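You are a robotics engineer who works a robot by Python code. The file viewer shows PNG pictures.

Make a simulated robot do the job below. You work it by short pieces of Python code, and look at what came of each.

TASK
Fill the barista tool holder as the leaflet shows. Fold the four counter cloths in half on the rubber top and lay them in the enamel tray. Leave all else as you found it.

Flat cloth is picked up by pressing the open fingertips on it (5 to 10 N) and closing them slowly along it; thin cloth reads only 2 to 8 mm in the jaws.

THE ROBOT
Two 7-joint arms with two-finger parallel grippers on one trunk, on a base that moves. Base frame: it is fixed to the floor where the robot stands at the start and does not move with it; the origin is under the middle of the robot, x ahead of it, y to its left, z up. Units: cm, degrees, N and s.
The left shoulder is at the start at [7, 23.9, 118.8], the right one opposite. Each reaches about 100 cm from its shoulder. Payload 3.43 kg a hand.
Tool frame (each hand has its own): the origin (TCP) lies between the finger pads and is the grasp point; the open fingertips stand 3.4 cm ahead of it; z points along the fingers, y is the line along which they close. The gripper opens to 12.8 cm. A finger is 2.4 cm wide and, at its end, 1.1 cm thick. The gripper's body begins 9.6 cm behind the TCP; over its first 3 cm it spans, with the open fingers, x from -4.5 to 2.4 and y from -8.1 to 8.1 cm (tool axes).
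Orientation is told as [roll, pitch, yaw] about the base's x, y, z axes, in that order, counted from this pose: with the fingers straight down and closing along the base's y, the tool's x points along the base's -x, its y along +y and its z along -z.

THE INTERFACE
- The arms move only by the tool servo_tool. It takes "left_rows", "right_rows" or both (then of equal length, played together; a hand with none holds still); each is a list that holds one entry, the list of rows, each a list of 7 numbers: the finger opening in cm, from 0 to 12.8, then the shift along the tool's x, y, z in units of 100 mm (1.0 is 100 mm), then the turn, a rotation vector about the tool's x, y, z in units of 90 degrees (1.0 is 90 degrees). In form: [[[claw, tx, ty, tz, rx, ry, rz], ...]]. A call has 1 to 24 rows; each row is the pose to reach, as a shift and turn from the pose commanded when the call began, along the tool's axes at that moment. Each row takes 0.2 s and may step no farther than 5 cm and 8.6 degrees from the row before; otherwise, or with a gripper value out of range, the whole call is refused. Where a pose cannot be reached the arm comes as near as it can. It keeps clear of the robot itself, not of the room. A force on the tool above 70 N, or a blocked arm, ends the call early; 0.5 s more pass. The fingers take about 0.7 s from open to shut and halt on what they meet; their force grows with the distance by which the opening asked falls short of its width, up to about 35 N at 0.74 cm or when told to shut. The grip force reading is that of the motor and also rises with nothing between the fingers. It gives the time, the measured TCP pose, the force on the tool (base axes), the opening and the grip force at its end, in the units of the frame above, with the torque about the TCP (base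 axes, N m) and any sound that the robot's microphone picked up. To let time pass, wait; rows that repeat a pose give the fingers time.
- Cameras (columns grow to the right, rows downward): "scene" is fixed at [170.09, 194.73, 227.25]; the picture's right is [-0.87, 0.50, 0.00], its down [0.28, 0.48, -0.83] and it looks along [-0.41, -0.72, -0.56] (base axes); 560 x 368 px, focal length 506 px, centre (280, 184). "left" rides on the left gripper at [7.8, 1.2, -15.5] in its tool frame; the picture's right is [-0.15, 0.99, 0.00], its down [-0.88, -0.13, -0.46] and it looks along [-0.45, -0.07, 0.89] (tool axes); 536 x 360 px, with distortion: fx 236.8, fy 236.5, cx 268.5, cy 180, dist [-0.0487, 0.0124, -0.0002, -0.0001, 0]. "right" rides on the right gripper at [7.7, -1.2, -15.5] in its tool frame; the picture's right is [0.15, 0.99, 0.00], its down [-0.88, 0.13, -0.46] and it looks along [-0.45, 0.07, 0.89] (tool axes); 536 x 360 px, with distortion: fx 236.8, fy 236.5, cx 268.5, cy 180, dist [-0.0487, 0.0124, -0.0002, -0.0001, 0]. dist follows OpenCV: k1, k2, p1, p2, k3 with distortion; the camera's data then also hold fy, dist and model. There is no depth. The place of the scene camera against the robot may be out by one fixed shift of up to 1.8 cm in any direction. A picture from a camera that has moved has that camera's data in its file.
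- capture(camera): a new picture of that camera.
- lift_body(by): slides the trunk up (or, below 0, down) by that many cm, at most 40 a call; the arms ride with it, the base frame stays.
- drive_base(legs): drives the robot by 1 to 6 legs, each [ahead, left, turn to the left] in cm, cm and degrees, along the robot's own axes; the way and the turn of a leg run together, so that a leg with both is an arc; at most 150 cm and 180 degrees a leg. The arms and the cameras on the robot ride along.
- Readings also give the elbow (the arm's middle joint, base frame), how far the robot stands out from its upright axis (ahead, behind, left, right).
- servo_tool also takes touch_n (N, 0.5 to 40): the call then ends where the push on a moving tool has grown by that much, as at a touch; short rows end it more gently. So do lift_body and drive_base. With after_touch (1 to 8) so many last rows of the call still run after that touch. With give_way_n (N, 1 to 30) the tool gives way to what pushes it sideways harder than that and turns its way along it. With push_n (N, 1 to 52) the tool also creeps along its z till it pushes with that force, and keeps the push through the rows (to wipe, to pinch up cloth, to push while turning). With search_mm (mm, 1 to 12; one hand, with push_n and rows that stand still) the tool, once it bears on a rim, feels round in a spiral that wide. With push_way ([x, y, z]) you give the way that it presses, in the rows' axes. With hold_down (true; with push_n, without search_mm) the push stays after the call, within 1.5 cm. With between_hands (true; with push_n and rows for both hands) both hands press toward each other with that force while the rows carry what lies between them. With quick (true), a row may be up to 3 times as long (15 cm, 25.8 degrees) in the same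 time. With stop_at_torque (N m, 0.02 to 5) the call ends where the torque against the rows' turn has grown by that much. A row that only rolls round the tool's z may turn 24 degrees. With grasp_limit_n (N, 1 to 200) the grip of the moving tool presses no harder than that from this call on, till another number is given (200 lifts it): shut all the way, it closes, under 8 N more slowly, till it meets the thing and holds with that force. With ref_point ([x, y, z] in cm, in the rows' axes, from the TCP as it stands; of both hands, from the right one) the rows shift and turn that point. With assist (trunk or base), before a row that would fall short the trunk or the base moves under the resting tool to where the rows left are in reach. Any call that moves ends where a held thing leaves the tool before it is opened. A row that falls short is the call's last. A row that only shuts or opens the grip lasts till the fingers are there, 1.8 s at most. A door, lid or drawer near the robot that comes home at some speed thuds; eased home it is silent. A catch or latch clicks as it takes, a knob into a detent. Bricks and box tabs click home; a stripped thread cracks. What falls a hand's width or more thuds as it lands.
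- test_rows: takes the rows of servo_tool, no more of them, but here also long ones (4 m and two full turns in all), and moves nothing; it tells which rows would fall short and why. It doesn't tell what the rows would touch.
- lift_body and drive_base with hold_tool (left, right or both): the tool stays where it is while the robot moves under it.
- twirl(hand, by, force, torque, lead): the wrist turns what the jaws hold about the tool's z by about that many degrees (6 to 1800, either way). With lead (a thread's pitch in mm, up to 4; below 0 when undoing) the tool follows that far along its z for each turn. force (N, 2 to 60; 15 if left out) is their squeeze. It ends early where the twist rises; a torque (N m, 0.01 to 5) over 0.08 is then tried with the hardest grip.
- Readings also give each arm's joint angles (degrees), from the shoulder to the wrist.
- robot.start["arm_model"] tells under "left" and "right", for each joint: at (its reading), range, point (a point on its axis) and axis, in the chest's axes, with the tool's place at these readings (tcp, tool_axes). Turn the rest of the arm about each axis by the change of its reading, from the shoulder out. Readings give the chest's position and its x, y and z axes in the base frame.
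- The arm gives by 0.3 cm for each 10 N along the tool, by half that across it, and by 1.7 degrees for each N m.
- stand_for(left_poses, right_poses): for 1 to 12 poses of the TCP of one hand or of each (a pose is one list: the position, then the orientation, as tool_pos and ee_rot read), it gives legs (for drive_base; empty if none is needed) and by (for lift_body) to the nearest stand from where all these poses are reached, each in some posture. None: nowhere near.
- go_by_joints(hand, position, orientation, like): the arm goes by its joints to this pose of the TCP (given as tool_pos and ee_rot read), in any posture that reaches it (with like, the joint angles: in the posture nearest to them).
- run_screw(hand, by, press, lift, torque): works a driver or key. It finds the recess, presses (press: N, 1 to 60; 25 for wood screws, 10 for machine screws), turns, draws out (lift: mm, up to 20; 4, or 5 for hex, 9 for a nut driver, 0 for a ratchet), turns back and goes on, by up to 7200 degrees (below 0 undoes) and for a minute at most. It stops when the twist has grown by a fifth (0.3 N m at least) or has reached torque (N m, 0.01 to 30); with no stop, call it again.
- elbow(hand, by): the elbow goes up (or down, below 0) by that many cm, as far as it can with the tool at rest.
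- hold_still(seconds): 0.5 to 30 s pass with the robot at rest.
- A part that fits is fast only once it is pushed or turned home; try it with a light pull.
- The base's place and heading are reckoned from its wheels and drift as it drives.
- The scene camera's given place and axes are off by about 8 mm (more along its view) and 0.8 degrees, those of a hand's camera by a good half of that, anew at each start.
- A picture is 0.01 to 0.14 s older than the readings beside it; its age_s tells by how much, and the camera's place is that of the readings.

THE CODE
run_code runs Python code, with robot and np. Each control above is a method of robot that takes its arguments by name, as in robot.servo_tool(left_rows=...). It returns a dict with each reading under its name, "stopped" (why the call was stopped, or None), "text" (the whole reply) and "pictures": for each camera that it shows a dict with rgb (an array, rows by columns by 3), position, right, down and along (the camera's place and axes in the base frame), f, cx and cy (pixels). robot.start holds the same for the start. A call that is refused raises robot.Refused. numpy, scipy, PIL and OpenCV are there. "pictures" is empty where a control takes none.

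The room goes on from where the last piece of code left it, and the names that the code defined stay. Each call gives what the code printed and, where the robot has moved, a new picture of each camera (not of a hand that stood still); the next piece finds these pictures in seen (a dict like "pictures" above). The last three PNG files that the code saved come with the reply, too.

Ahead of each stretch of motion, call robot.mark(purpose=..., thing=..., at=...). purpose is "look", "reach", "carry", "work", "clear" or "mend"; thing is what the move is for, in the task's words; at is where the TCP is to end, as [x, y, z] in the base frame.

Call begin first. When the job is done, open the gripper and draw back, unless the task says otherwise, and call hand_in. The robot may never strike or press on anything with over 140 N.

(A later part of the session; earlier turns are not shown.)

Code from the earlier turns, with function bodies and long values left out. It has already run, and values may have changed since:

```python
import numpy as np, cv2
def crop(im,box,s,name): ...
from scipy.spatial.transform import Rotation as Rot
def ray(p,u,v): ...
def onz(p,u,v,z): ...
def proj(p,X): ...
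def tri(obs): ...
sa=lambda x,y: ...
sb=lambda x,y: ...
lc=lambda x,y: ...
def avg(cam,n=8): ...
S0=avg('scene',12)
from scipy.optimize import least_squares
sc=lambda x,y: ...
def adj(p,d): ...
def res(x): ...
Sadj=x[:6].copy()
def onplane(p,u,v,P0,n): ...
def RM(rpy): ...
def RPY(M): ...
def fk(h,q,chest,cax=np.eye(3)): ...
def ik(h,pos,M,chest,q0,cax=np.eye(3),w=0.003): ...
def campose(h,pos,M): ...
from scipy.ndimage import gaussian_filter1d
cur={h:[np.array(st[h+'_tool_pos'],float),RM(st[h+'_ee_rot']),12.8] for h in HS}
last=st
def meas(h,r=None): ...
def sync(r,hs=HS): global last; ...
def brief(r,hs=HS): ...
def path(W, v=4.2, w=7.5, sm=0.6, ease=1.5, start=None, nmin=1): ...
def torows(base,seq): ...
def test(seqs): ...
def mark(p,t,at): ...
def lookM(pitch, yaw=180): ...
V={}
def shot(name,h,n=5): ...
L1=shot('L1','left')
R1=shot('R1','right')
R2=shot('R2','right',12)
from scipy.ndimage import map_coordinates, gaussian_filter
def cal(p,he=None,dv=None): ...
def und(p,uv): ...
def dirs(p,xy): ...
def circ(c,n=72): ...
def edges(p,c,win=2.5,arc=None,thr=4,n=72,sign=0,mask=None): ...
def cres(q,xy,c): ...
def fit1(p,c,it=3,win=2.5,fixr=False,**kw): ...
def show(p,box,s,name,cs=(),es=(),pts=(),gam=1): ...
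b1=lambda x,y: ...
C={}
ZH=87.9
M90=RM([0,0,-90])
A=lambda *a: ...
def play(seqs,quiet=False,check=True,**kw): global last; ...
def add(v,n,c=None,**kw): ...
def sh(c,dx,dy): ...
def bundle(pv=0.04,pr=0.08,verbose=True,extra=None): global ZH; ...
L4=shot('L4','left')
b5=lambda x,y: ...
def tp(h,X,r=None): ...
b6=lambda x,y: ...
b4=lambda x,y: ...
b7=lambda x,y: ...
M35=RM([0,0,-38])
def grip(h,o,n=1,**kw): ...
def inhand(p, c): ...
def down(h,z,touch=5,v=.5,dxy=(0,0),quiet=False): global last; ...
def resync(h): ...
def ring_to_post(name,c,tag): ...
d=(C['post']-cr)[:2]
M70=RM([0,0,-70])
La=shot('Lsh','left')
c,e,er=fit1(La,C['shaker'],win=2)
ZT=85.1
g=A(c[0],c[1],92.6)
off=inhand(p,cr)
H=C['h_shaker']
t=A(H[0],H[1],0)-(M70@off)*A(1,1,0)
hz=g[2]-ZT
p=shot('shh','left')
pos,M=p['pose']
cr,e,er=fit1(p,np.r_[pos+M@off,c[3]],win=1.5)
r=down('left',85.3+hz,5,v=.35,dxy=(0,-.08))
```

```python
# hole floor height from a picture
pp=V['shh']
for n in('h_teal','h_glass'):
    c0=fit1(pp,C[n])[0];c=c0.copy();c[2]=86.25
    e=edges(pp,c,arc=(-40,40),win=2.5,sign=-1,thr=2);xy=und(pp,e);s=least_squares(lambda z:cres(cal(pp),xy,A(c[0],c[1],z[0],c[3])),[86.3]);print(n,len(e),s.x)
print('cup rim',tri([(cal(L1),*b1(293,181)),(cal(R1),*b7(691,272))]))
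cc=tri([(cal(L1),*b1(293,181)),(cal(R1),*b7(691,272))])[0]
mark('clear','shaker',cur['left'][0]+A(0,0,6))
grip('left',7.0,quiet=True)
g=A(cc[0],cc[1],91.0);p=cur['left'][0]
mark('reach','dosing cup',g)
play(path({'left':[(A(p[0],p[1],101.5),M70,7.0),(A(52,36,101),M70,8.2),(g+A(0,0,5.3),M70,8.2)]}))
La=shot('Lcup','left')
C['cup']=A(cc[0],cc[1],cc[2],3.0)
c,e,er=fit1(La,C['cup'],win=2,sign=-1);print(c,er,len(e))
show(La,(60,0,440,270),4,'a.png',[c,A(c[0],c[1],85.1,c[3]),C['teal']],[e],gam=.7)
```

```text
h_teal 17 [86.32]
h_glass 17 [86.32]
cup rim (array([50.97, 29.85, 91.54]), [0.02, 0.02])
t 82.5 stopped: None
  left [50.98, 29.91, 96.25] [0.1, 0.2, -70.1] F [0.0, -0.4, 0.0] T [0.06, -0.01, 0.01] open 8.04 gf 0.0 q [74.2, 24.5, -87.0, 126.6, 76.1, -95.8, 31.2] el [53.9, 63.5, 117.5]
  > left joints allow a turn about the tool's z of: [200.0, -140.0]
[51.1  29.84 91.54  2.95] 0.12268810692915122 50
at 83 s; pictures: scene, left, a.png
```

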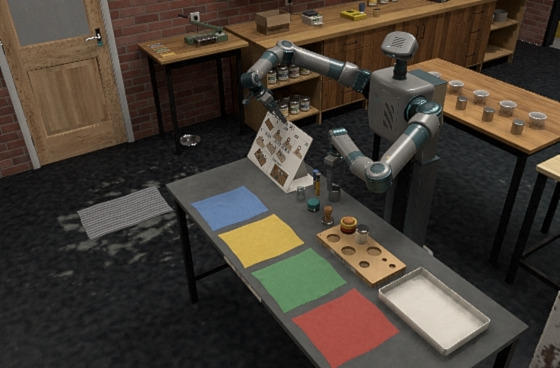

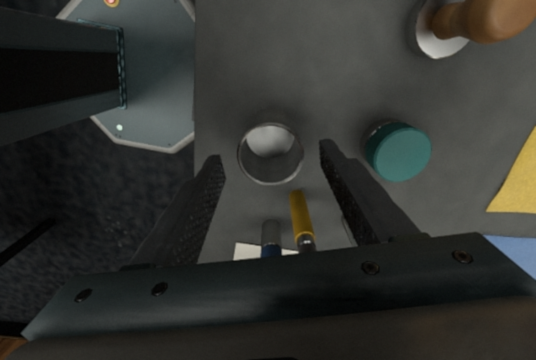

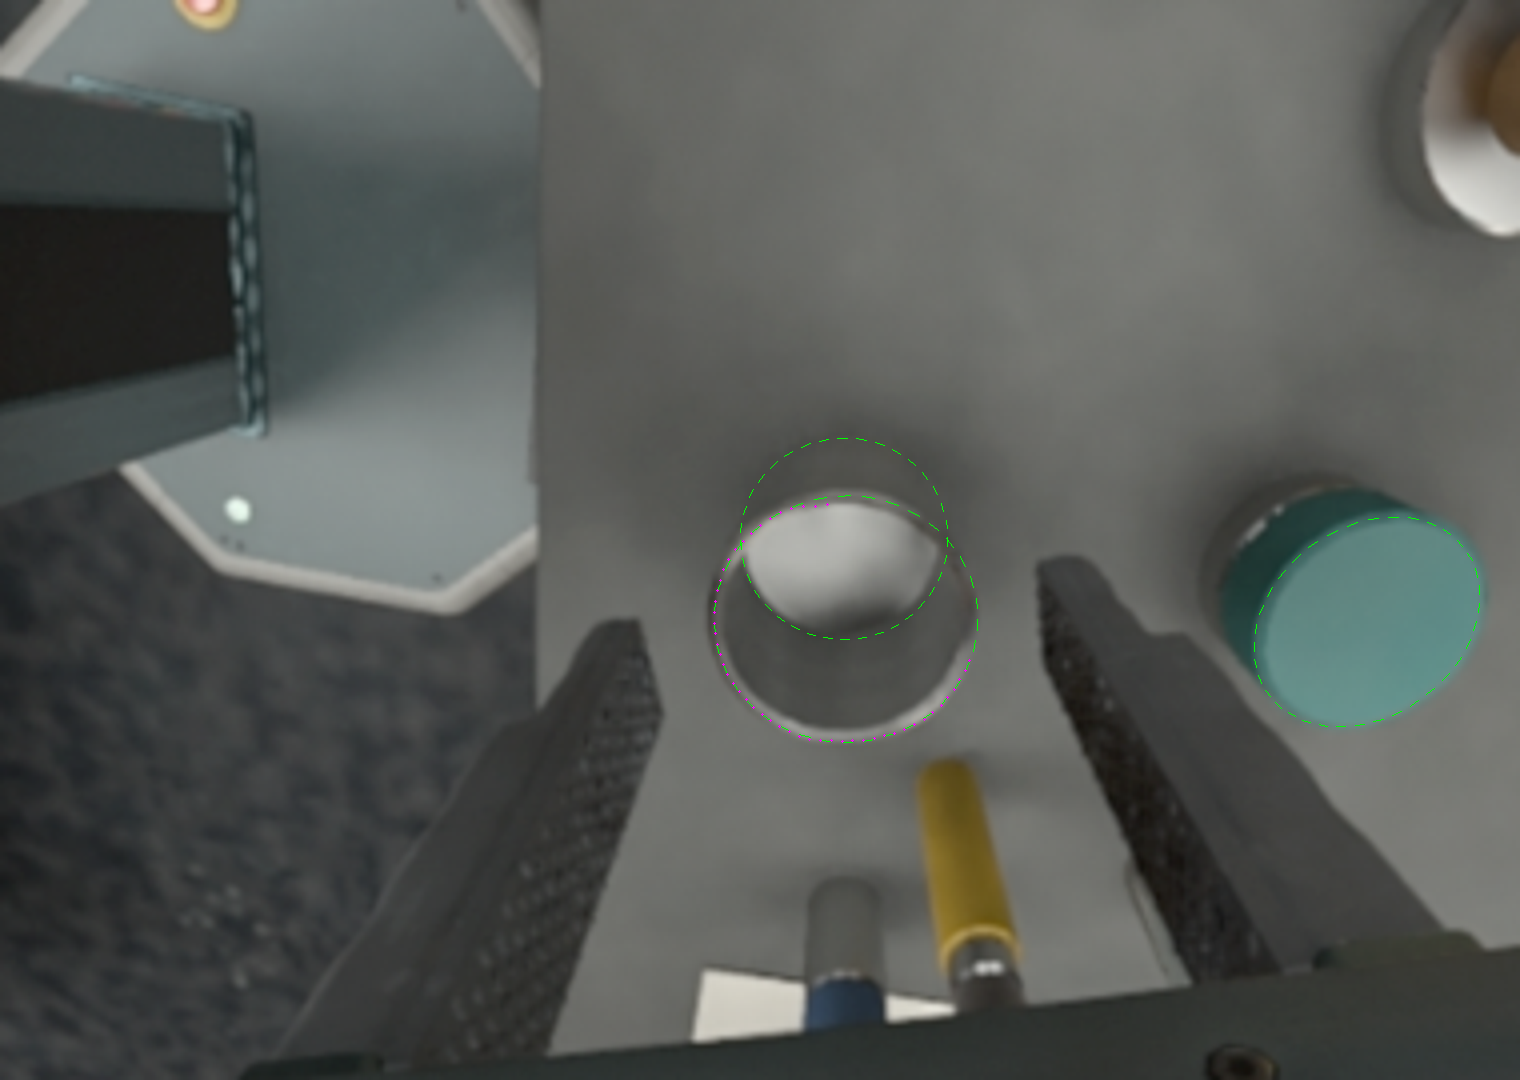

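```python
def ridge(p,c,win=3,n=72,arc=None,it=3,thr=1.5):
    c=np.array(c,float);q=cal(p);im=p['rgb'].astype(float).mean(2);s=np.arange(-win-3,win+3.01,.1)
    for k in range(it):
        uv=proj(q,circ(c,n));tg=np.roll(uv,-1,0)-np.roll(uv,1,0);nn=np.c_[tg[:,1],-tg[:,0]];nn/=np.linalg.norm(nn,axis=1)[:,None];out=[]
        for i in range(n):
            if arc is not None and not ((i*360/n-arc[0])%360<=(arc[1]-arc[0])):continue
            w=uv[i]+s[:,None]*nn[i];pr=gaussian_filter1d(map_coordinates(im,[w[:,1],w[:,0]],order=1),5)
            m=np.minimum(pr[30:-30]-pr[5:-55],pr[30:-30]-pr[55:-5]);j=np.argmax(m)
            if m[j]>thr and 0<j<len(m)-1:out.append(w[30+j])
        e=np.array(out);xy=und(p,e);r=least_squares(lambda x:cres(q,xy,A(x[0],x[1],c[2],x[2])),c[[0,1,3]],loss='cauchy',f_scale=.3);c[[0,1,3]]=r.x
    return c,e,float(np.median(abs(r.fun)))
c,e,er=ridge(La,A(51.05,29.9,91.54,2.9));print(c,er,len(e))
for v in('L1','R1','L5','L6'):print(v,ridge(V[v],c,win=2)[0])
g=A(c[0],c[1],91.0)
mark('reach','dosing cup',g)
play(path({'left':[(g,M70,7.8)]},v=2.2,ease=1),quiet=True)
r=grip('left',0,grasp_limit_n=20)
assert 5.4<r['left_opening']<6.2
p=shot('cupg','left');cr,e,er=ridge(p,c);off=inhand(p,cr);print(cr,er,off)
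H=C['h_cup'];t=A(H[0]+.06,H[1]+.02,0)-(M70@off)*A(1,1,0);hz=g[2]-ZT
mark('carry','dosing cup',t+A(0,0,86.3+hz))
play(path({'left':[(g+A(0,1,9),M70,0),(g+A(1.5,10,12),M70,0),(t+A(0,0,g[2]+12),M70,0),(t+A(0,0,ZH+1.0+hz),M70,0)]},v=4.2))
p=shot('cuph','left');pos,M=p['pose']
cr,e,er=ridge(p,np.r_[pos+M@off,c[3]],win=2);print(cr,er,inhand(p,cr),'hole',H)
for n in('h_brush','h_blue','h_glass'):print(n,fit1(p,C[n])[0]-C[n])
show(p,(130,0,440,250),4,'a.png',[cr,A(cr[0],cr[1],pos[2]-hz,3.0)]+[C[k] for k in C if k[:2]=='h_'],[e],gam=.7)
```

```text
[51.1  29.85 91.54  2.84] 0.11879138350967429 41
L1 [51.02 29.82 91.54  2.88]
R1 [50.94 29.85 91.54  2.89]
L5 [50.77 29.77 91.54  2.88]
L6 [50.77 29.76 91.54  2.89]
t 85.4 stopped: None
  left [51.07, 29.89, 91.02] [0.0, 0.3, -70.1] F [-0.5, 0.7, 2.5] T [0.01, -0.02, 0.0] open 5.8 gf 20.9 q [69.6, 24.7, -90.5, 123.8, 69.5, -93.0, 28.8] el [52.8, 63.6, 114.3]
  > left joints allow a turn about the tool's z of: [210.0, -150.0]
[51.21 29.88 91.54  2.89] 0.3128216045537412 [-0.06  0.12 -0.52]
t 89.8 stopped: None
  left [60.4, 72.5, 94.77] [-0.1, 0.2, -70.1] F [0.3, -0.1, -0.4] T [0.03, 0.06, 0.0] open 5.8 gf 20.9 q [70.7, 72.0, -81.3, 106.1, 81.4, -82.3, -35.6] el [30.7, 88.5, 123.6]
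  > left joints allow a turn about the tool's z of: [130.0, -200.0]
[60.53 72.51 95.29  2.9 ] 0.23122461275799222 [-0.04  0.12 -0.52] hole [60.43 72.4  87.85  3.12]
h_brush [ 0.1  -0.    0.    0.06]
h_blue [ 0.09 -0.02  0.    0.05]
h_glass [0.11 0.01 0.   0.02]
at 90 s; pictures: scene, left, a.png
```

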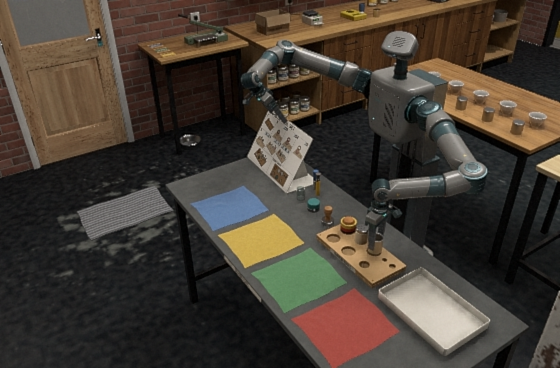

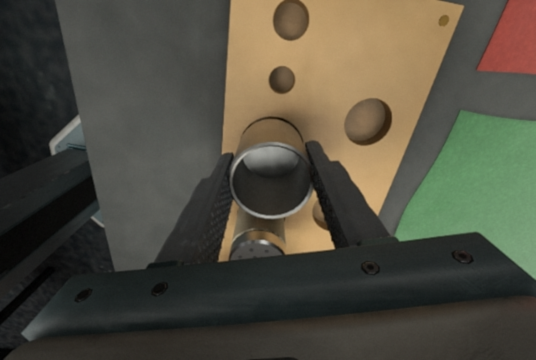

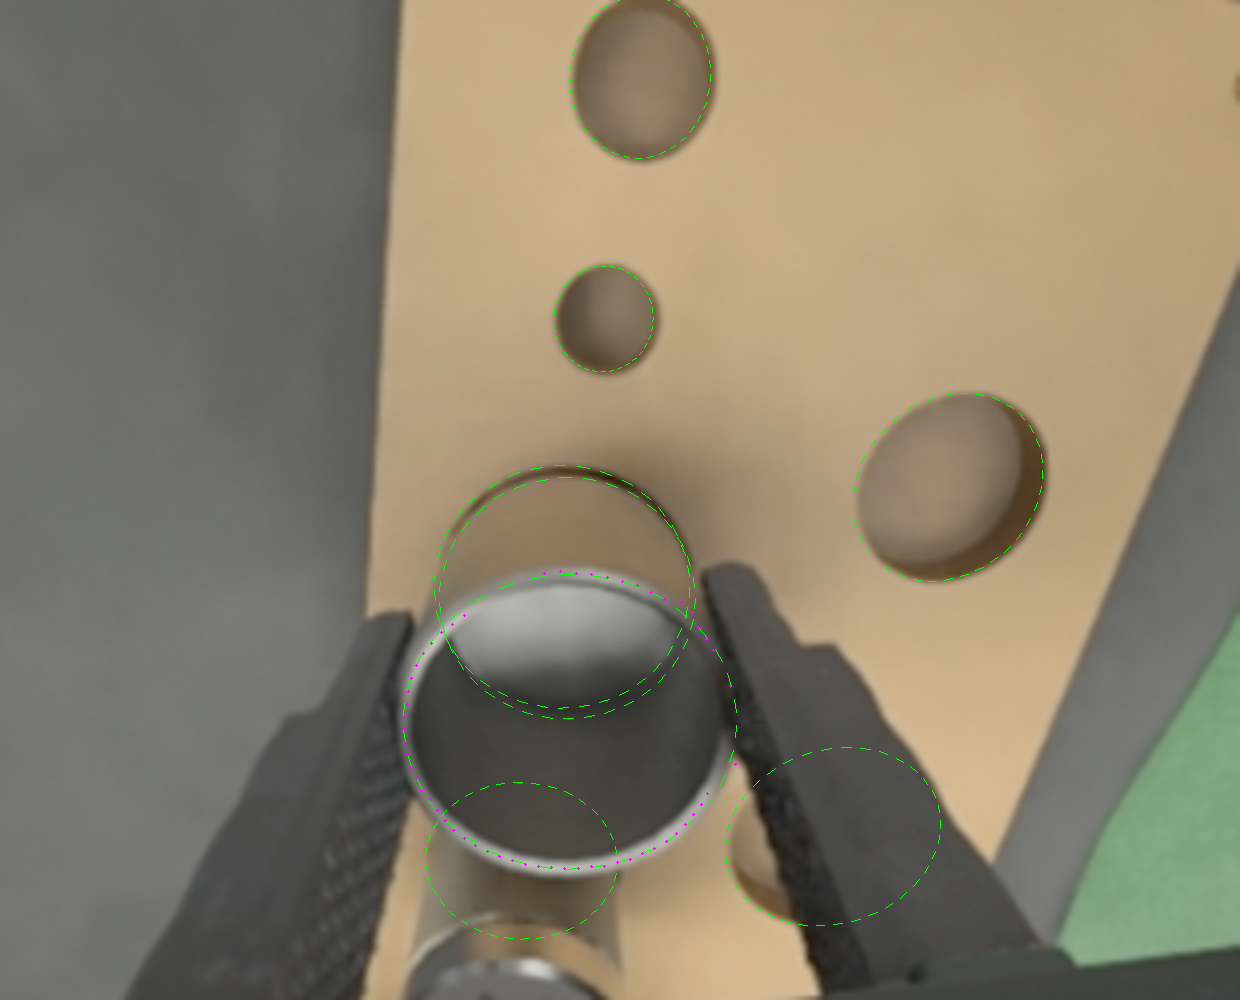

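```python
for n in('h_brush','h_blue','h_glass'):add('cuph',n)
mark('carry','dosing cup',t+A(0,0,86.3+hz))
r=down('left',85.8+hz,5,v=.35,dxy=(0,-.09));print('bottom at',r['left_tool_pos'][2]-hz)
bundle()
pc=V['Lcup'];bc=lambda x,y:(60+x/4-.5,y/4-.5)
print('brush top',tri([(cal(L4),*b4(286,1082)),(cal(L1),*b1(108,342)),(cal(R1),*b7(404,492))]))
print('blue top',tri([(cal(L4),*b4(266,1138)),(cal(L1),*b1(20,301)),(cal(R1),*b7(211,351))]))
print('handle top',tri([(cal(pc),*bc(980,960)),(cal(L1),*b1(190,315)),(cal(L4),*b4(316,1012))]))
print('leaflet top corner',tri([(cal(R2),535-(1387/3-.5),359-(670/3-.5)),(adj(S0,Sadj),*sc(877,388))]))
crop(V['L7']['rgb'],(0,60,160,200),7,'a.png')
show(R1,(0,90,280,240),5,'b.png',pts=[A(52.8,13.2,111.1),A(54.3,-28.5,111.4)])
```

```text
cuph h_brush [60.14 78.71 87.85  1.13] 72 0.07
cuph h_blue [59.86 83.2  87.85  1.43] 56 0.07
cuph h_glass [68.89 76.75 87.85  2.23] 72 0.08
t 91.6 stopped: stopped in row 7 (left hand): the force on the tool changed by as much as was asked; the commanded pose now lies on the row's line, as far along as the tool got
  left [60.33, 72.31, 93.4] [-0.1, 0.1, -70.1] F [0.8, -0.1, 0.8] T [-0.03, 0.05, 0.02] open 5.8 gf 21.0 q [69.2, 71.6, -81.6, 105.8, 80.5, -80.9, -35.4] el [30.8, 88.4, 123.1]
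  > left joints allow a turn about the tool's z of: [130.0, -210.0]
  > stopped in row 7 (left hand): the force on the tool changed by as much as was asked; the commanded pose now lies on the row's line, as far along as the tool got
bottom at 87.5
cost 205.2 HE {'left': array([-0.14, -0.16,  0.45,  0.15, -0.37, -0.03]), 'right': array([-0.12,  0.14,  0.11, -0.02, -0.11, -0.24])} sd [0.05 0.05 0.07 0.06 0.06 0.07] ZH 87.87 0.07
  h_blue [59.84 83.18 87.87  1.42] [0.06 0.06 0.07 0.01]
  h_brush [60.11 78.7  87.87  1.12] [0.06 0.05 0.07 0.01]
  h_cup [60.48 72.39 87.87  3.12] [0.05 0.05 0.07 0.01]
  h_glass [68.83 76.72 87.87  2.22] [0.06 0.05 0.07 0.  ]
  h_shaker [60.98 64.22 87.87  2.72] [0.05 0.05 0.07 0.01]
  h_tamper [70.04 56.77 87.87  3.02] [0.05 0.05 0.07 0.01]
  h_teal [69.43 66.74 87.87  3.02] [0.05 0.05 0.07 0.01]
  post [61.51 55.45 93.63  2.11] [0.04 0.05 0.09 0.01]
  red [76.19 24.11 86.61  3.45] [0.05 0.06 0.06 0.01]
  shaker [54.9  43.91 93.69  2.42] [0.04 0.04 0.07 0.01]
  teal [64.08 31.68 89.44  2.82] [0.04 0.05 0.06 0.01]
  yel [76.15 42.49 86.59  3.43] [0.05 0.05 0.06 0.01]
  L1 [ 0.02 -0.01  0.02  0.07 -0.02 -0.05]
  L2 [ 0.01 -0.04 -0.01  0.01 -0.01  0.04]
  L3 [ 0.01 -0.01 -0.01 -0.04 -0.03 -0.01]
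  L4 [-0.    0.01  0.01 -0.01 -0.01  0.03]
  L5 [ 0.    0.01  0.04 -0.   -0.    0.03]
  L6 [ 0.01 -0.01 -0.01  0.05 -0.01  0.02]
  L7 [-0.02 -0.01 -0.01 -0.04  0.03  0.02]
  L9 [ 0.    0.05 -0.03 -0.02  0.02 -0.02]
  R1 [ 0.    0.   -0.    0.   -0.    0.01]
  cuph [-0.02  0.01 -0.02  0.01  0.04 -0.04]
  shh [-0.01 -0.01  0.   -0.02  0.04 -0.01]
brush top (array([55.89, 22.69, 97.47]), [0.03, 0.05, 0.03])
blue top (array([53.65, 17.28, 95.32]), [0.08, 0.07, 0.04])
handle top (array([55.91, 22.72, 93.31]), [0.16, 0.14, 0.03])
leaflet top corner (array([ 53.24,  14.09, 111.45]), [0.11, 0.11])
at 92 s; pictures: scene, left, a.png, b.png
```

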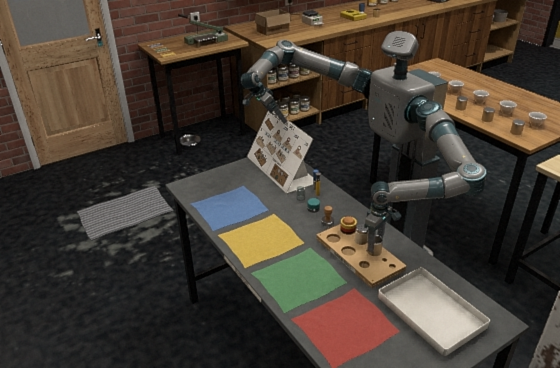

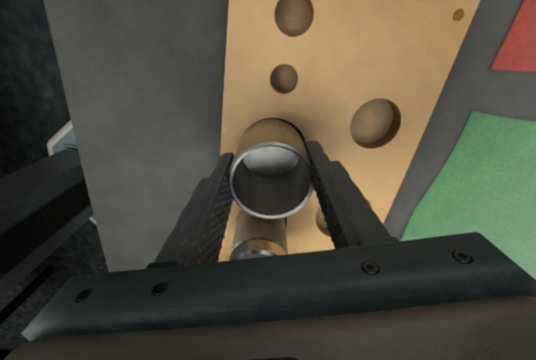

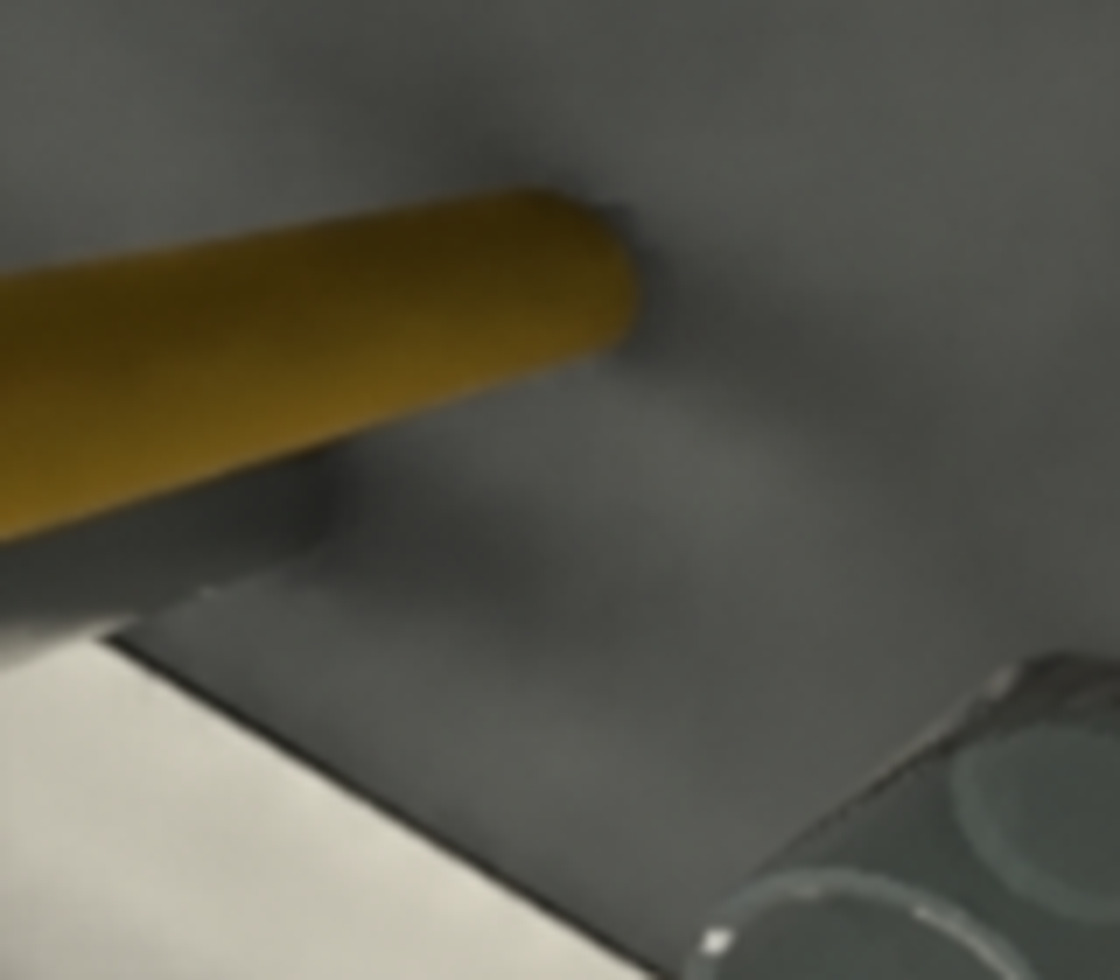

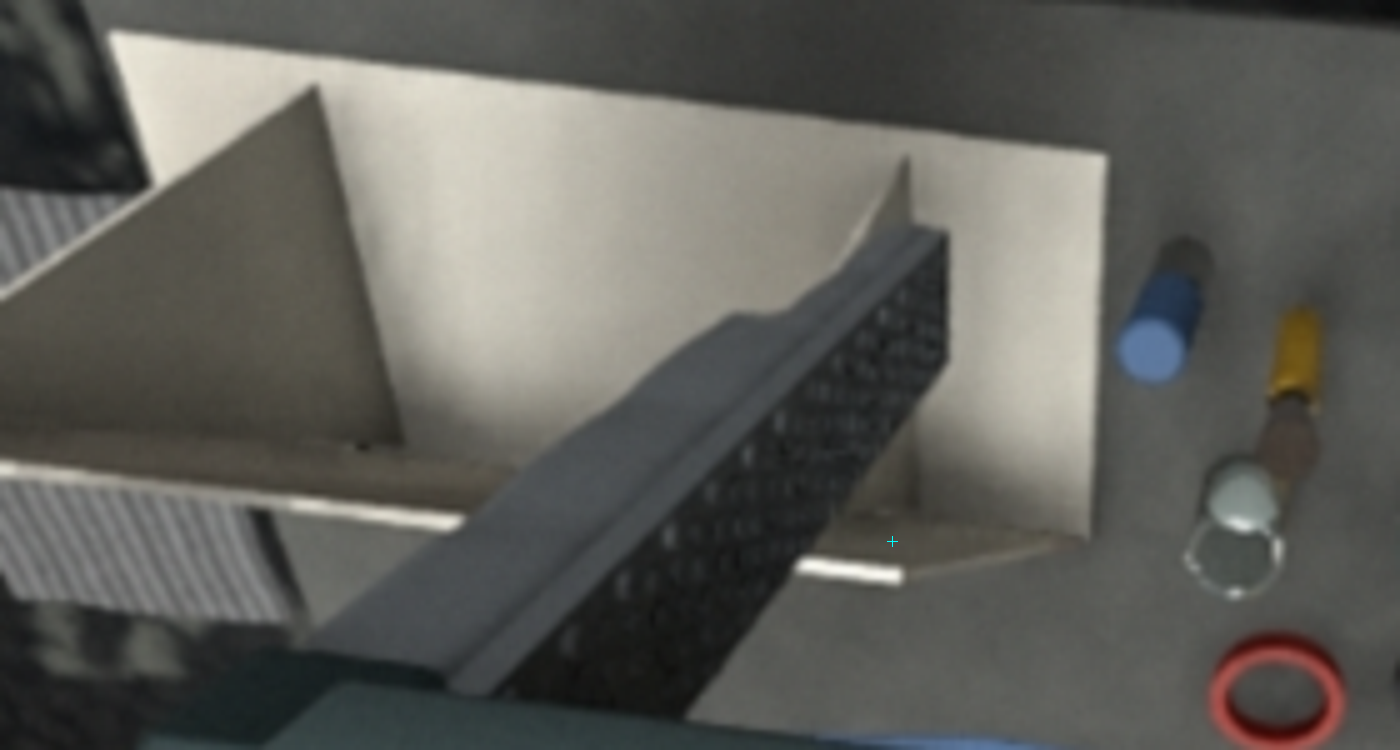

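```python
p=shot('cupi','left',8);pos,M=p['pose']
cr,e,er=ridge(p,np.r_[pos+M@off,2.9],win=2);print(cr,er,inhand(p,cr),'hole',C['h_cup'])
for n in('h_brush','h_blue','h_glass'):print(n,fit1(p,C[n])[0]-C[n])
ch,e2,er=fit1(p,C['h_cup']+A(.05,0,0,0),arc=(50,150),win=1.5,sign=1,fixr=True);print(ch)
show(p,(220,105,330,230),9,'a.png',[cr,A(cr[0],cr[1],pos[2]-hz,3.0),C['h_cup']],[e,e2],gam=.7)
show(p,(220,105,330,230),9,'b.png',gam=.7)
show(V['cuph'],(220,105,330,230),9,'c.png',gam=.7)
print(cur['left'][0],last['left_force'],last['left_ft_torque'])
```

```text
[60.46 72.31 93.92  2.9 ] 0.2864827838204509 [-0.04  0.12 -0.52] hole [60.48 72.39 87.87  3.12]
h_brush [ 0.03 -0.    0.    0.01]
h_blue [0.03 0.   0.   0.01]
h_glass [0.05 0.   0.   0.01]
[60.49 72.42 87.87  3.12]
[60.35 72.34 93.4 ] [0.8, -0.1, 0.8] [-0.03, 0.05, 0.02]
at 92 s; pictures: a.png, b.png, c.png
```

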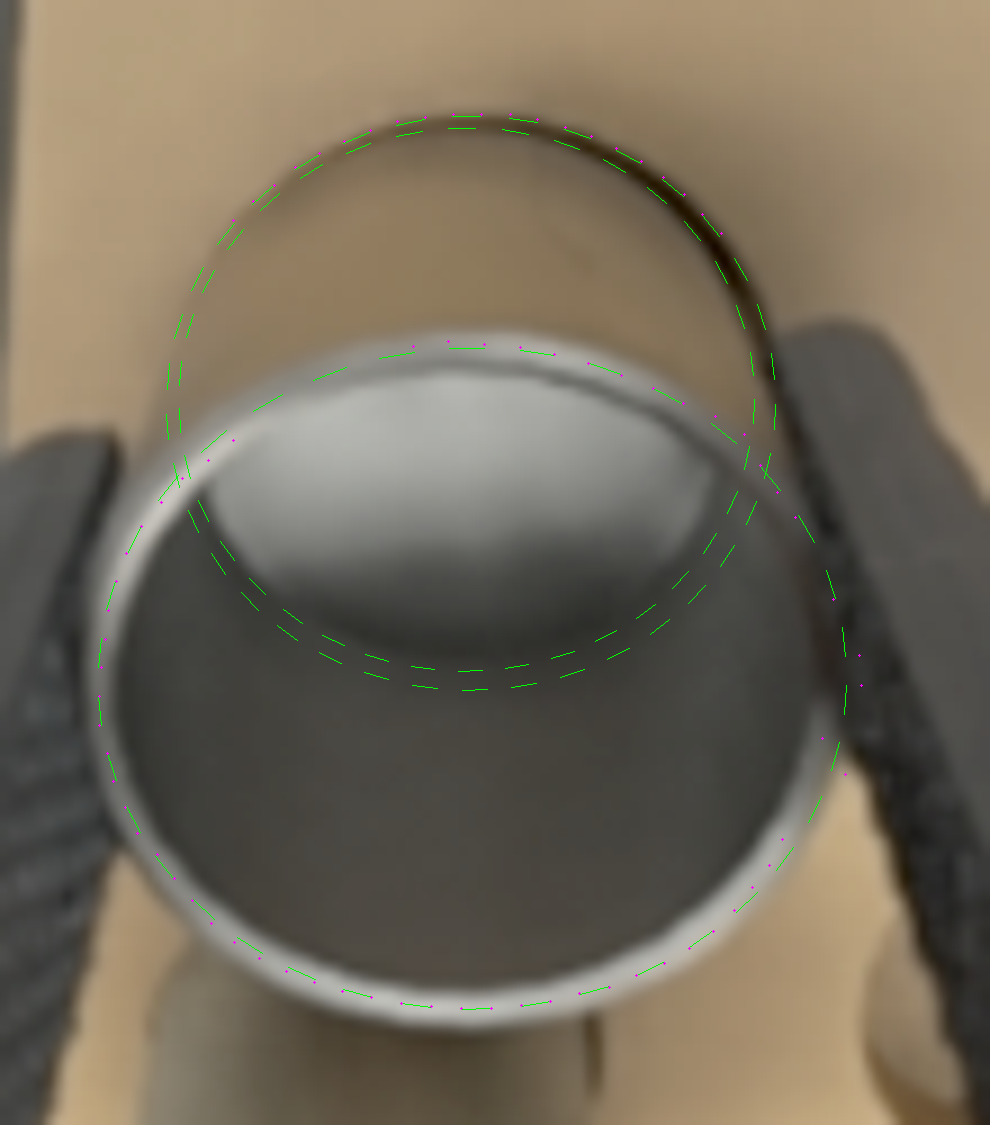

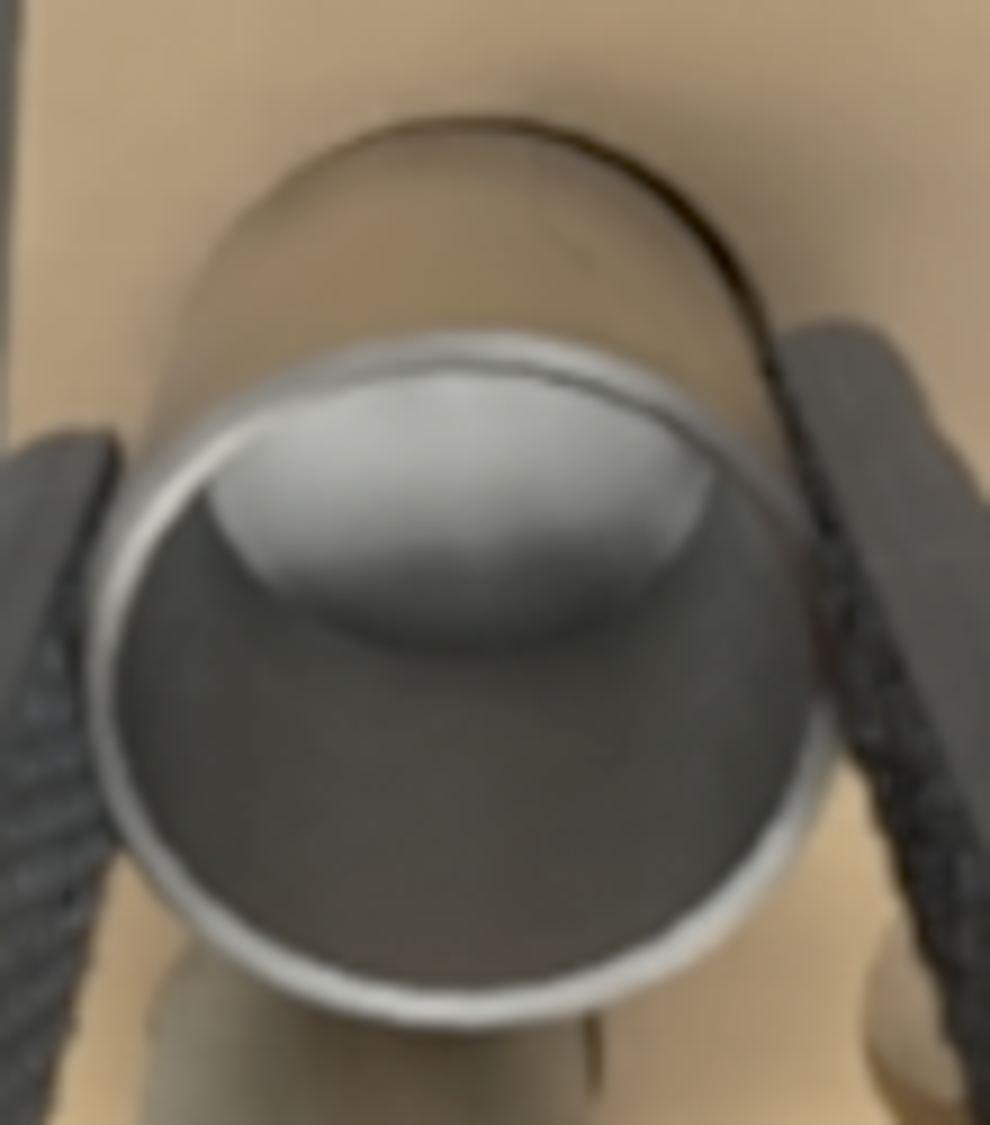

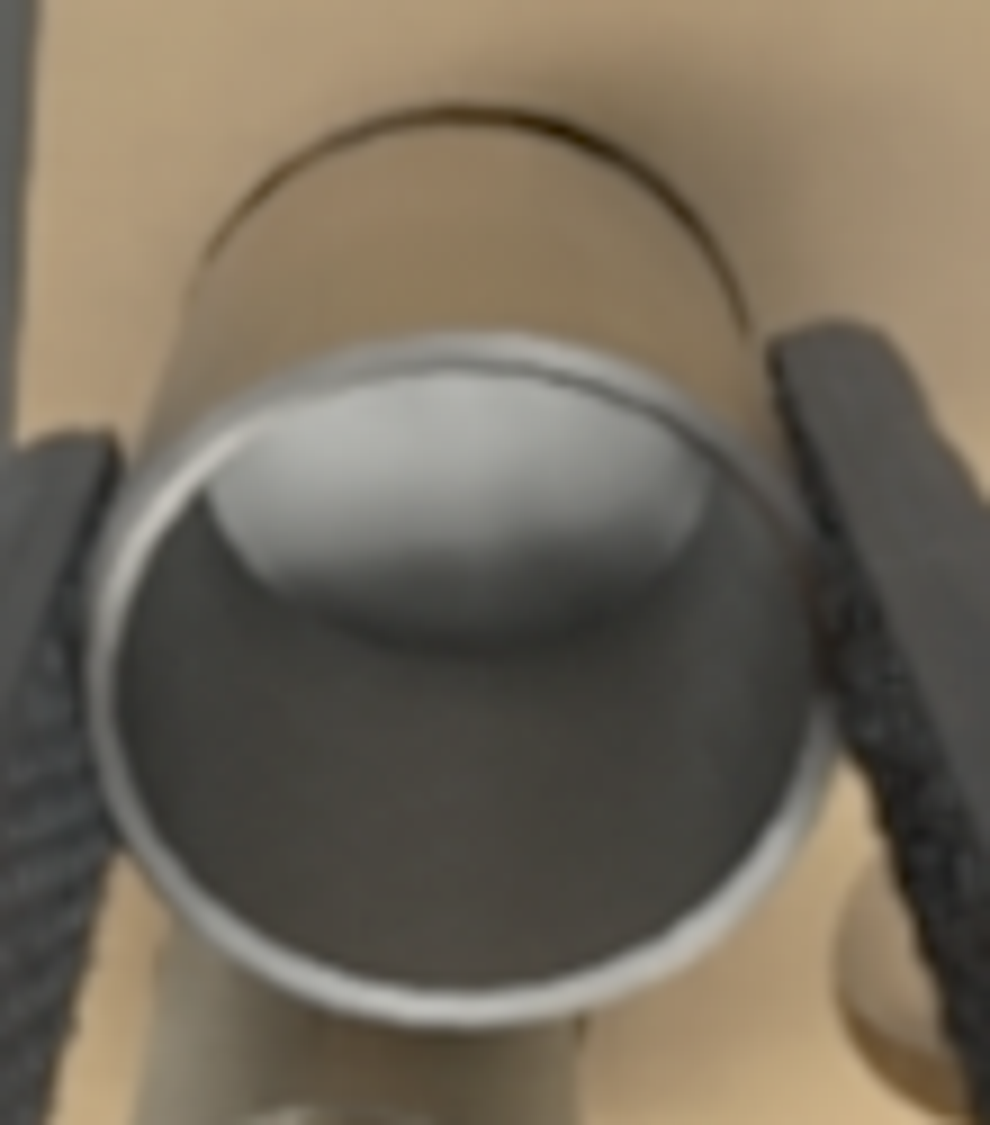

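```python
mark('carry','dosing cup',t+A(0,0,86.3+hz))
p0=cur['left'][0]
play({'left':[(p0+A(.05,.05,.12),M70,0),(p0+A(.10,.10,.05),M70,0)]},check=False,quiet=True)
r=down('left',85.8+hz,6,v=.3);print('bottom at',r['left_tool_pos'][2]-hz)
```

```text
t 94.1 stopped: stopped in row 6 (left hand): the force on the tool changed by as much as was asked; the commanded pose now lies on the row's line, as far along as the tool got
  left [60.5, 72.47, 92.2] [0.0, 0.2, -70.1] F [0.1, -0.3, 1.3] T [0.04, -0.06, 0.01] open 5.8 gf 20.4 q [68.0, 71.2, -81.7, 104.8, 79.6, -79.7, -35.7] el [31.0, 88.3, 122.7]
  > left joints allow a turn about the tool's z of: [130.0, -210.0]
  > stopped in row 6 (left hand): the force on the tool changed by as much as was asked; the commanded pose now lies on the row's line, as far along as the tool got
bottom at 86.3
at 94 s; pictures: scene, left
```

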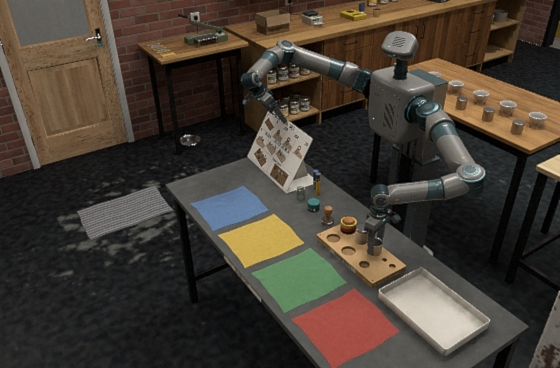

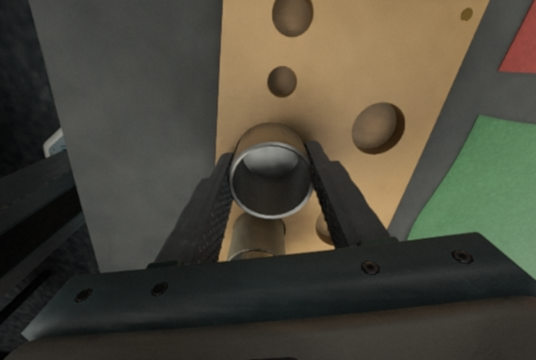

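```python
p=shot('cups','left')
for n in('h_brush','h_blue','h_glass'):print(n,fit1(p,C[n])[0]-C[n])
mark('clear','dosing cup',cur['left'][0]+A(0,0,8))
grip('left',7.6,quiet=True)
g=A(55.89,22.69,93.0);p=cur['left'][0]
mark('reach','brush',g)
play(path({'left':[(A(p[0],p[1],102.5),M70,7.6),(A(56,30,104),M90,5.0),(g+A(0,0,9.6),M90,5.0)]}))
La=shot('Lbr','left')
C['brush']=A(55.89,22.69,97.47,1.05);C['blue']=A(53.65,17.28,95.32,1.25)
c,e,er=fit1(La,C['brush'],win=2.5,thr=2);print(c,er,len(e))
c2,e2,er=fit1(La,C['blue'],win=2.5,thr=2);print(c2,er,len(e2))
show(La,(160,60,380,270),6,'a.png',[c,A(c[0],c[1],85.1,1.0),A(c[0],c[1],93.3,1.0),c2,A(c2[0],c2[1],85.1,1.3)],[e,e2],gam=.7)
```

```text
h_brush [ 0.   -0.01  0.    0.01]
h_blue [ 0.   -0.    0.    0.01]
h_glass [ 0.02 -0.    0.    0.01]
t 99.3 stopped: None
  left [55.93, 22.68, 102.46] [0.0, 0.1, -89.7] F [0.2, 0.0, 0.0] T [0.01, 0.05, 0.0] open 5.1 gf 0.0 q [80.0, 14.5, -82.2, 113.4, 82.9, -98.7, 8.2] el [56.8, 56.2, 121.6]
  > left joints allow a turn about the tool's z of: [180.0, -160.0]
[55.9  22.72 97.47  1.19] 0.10325790616883182 68
[53.68 17.32 95.32  1.3 ] 0.10397938882028283 69
at 99 s; pictures: scene, left, a.png
```

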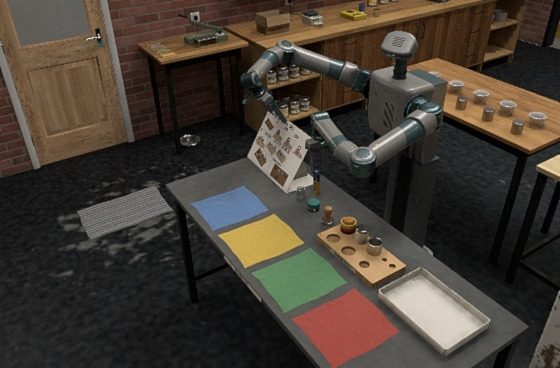

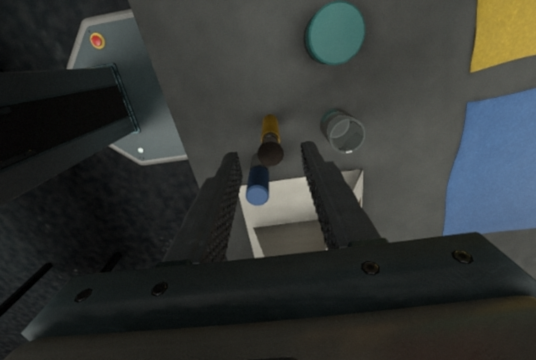

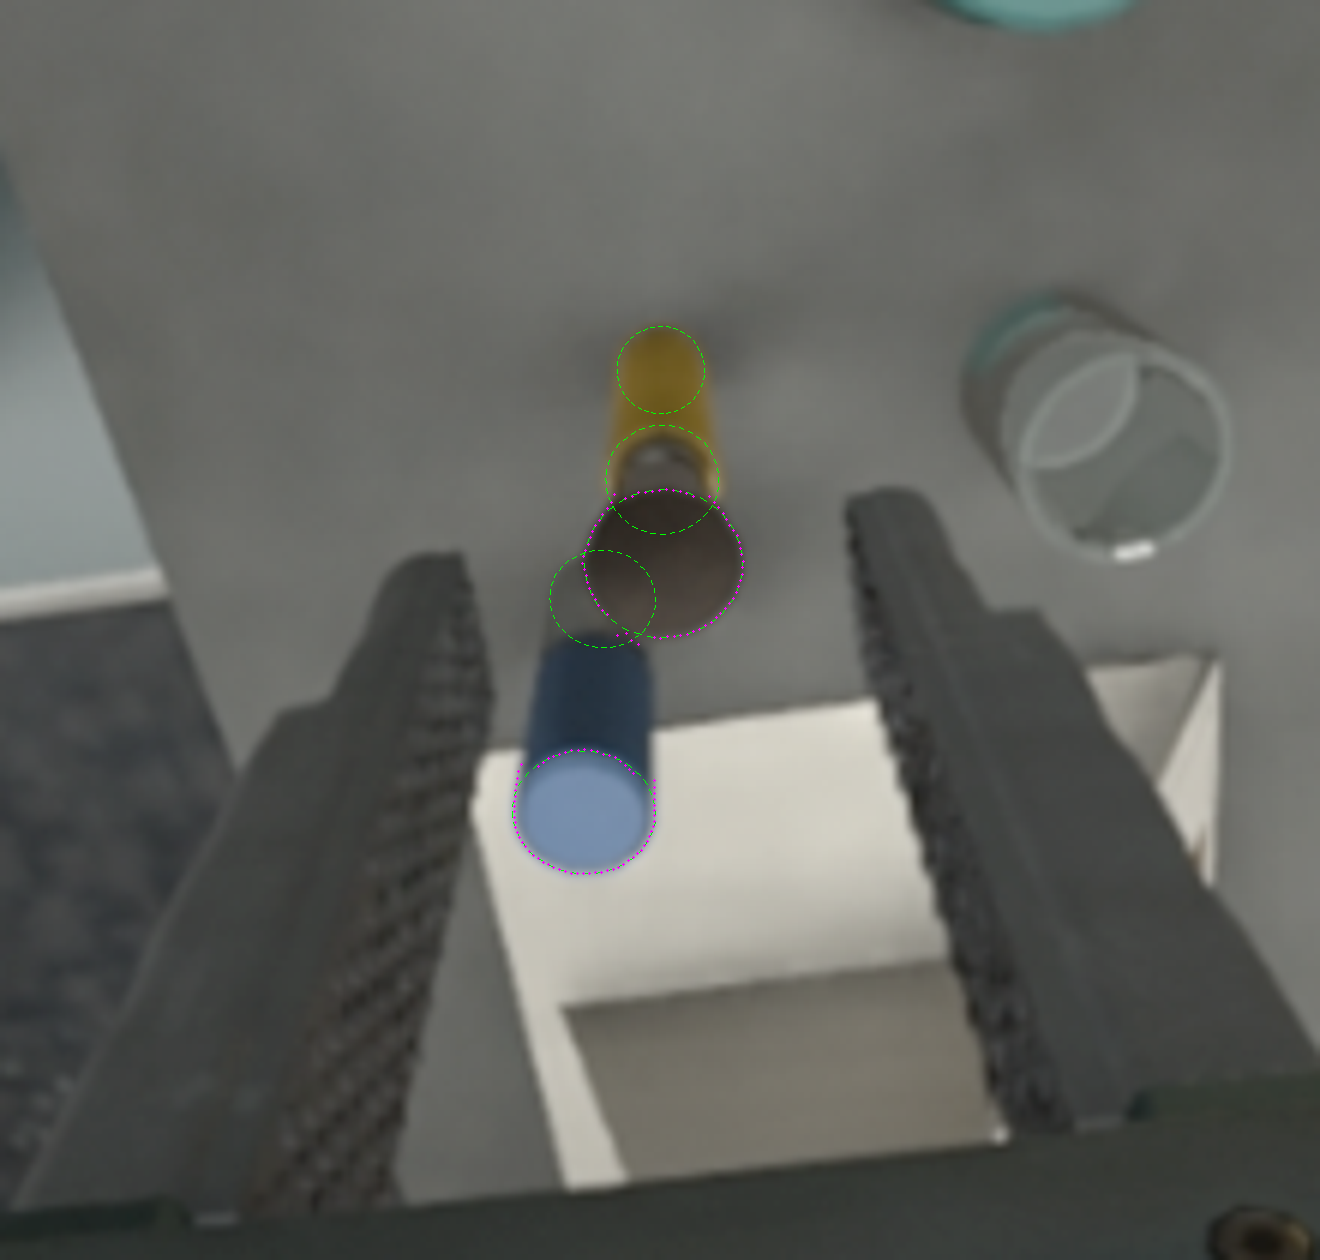

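```python
MT=Rot.from_euler('x',-28,degrees=True).as_matrix()@M90;print(MT[:,2],MT[:,0])
cb_=c.copy();C['blue']=c2.copy()
xc=A(c[0]-.05,c[1],91.3);g=xc-MT[:,2]*1.4
mark('reach','brush',g)
play(path({'left':[(g+A(0,.5,4),MT,4.6),(g,MT,4.2)]},v=2.2,ease=1))
p=shot('brp','left')
show(p,(160,60,380,270),5,'a.png',[c,A(c[0],c[1],85.1,1.0),A(c[0],c[1],93.3,1.0),c2,A(c2[0],c2[1],85.1,1.3)],gam=.7)
```

```text
[ 0.   -0.47 -0.88] [-0.    0.88 -0.47]
t 101.2 stopped: None
  left [55.86, 23.43, 92.44] [0.0, -28.1, -90.2] F [0.5, -0.3, 0.0] T [0.06, 0.1, -0.02] open 4.19 gf 0.0 q [60.6, 30.5, -78.8, 118.5, 68.6, -69.8, -6.5] el [49.0, 67.7, 110.2]
  > left joints allow a turn about the tool's z of: [220.0, -200.0]
at 101 s; pictures: scene, left, a.png
```

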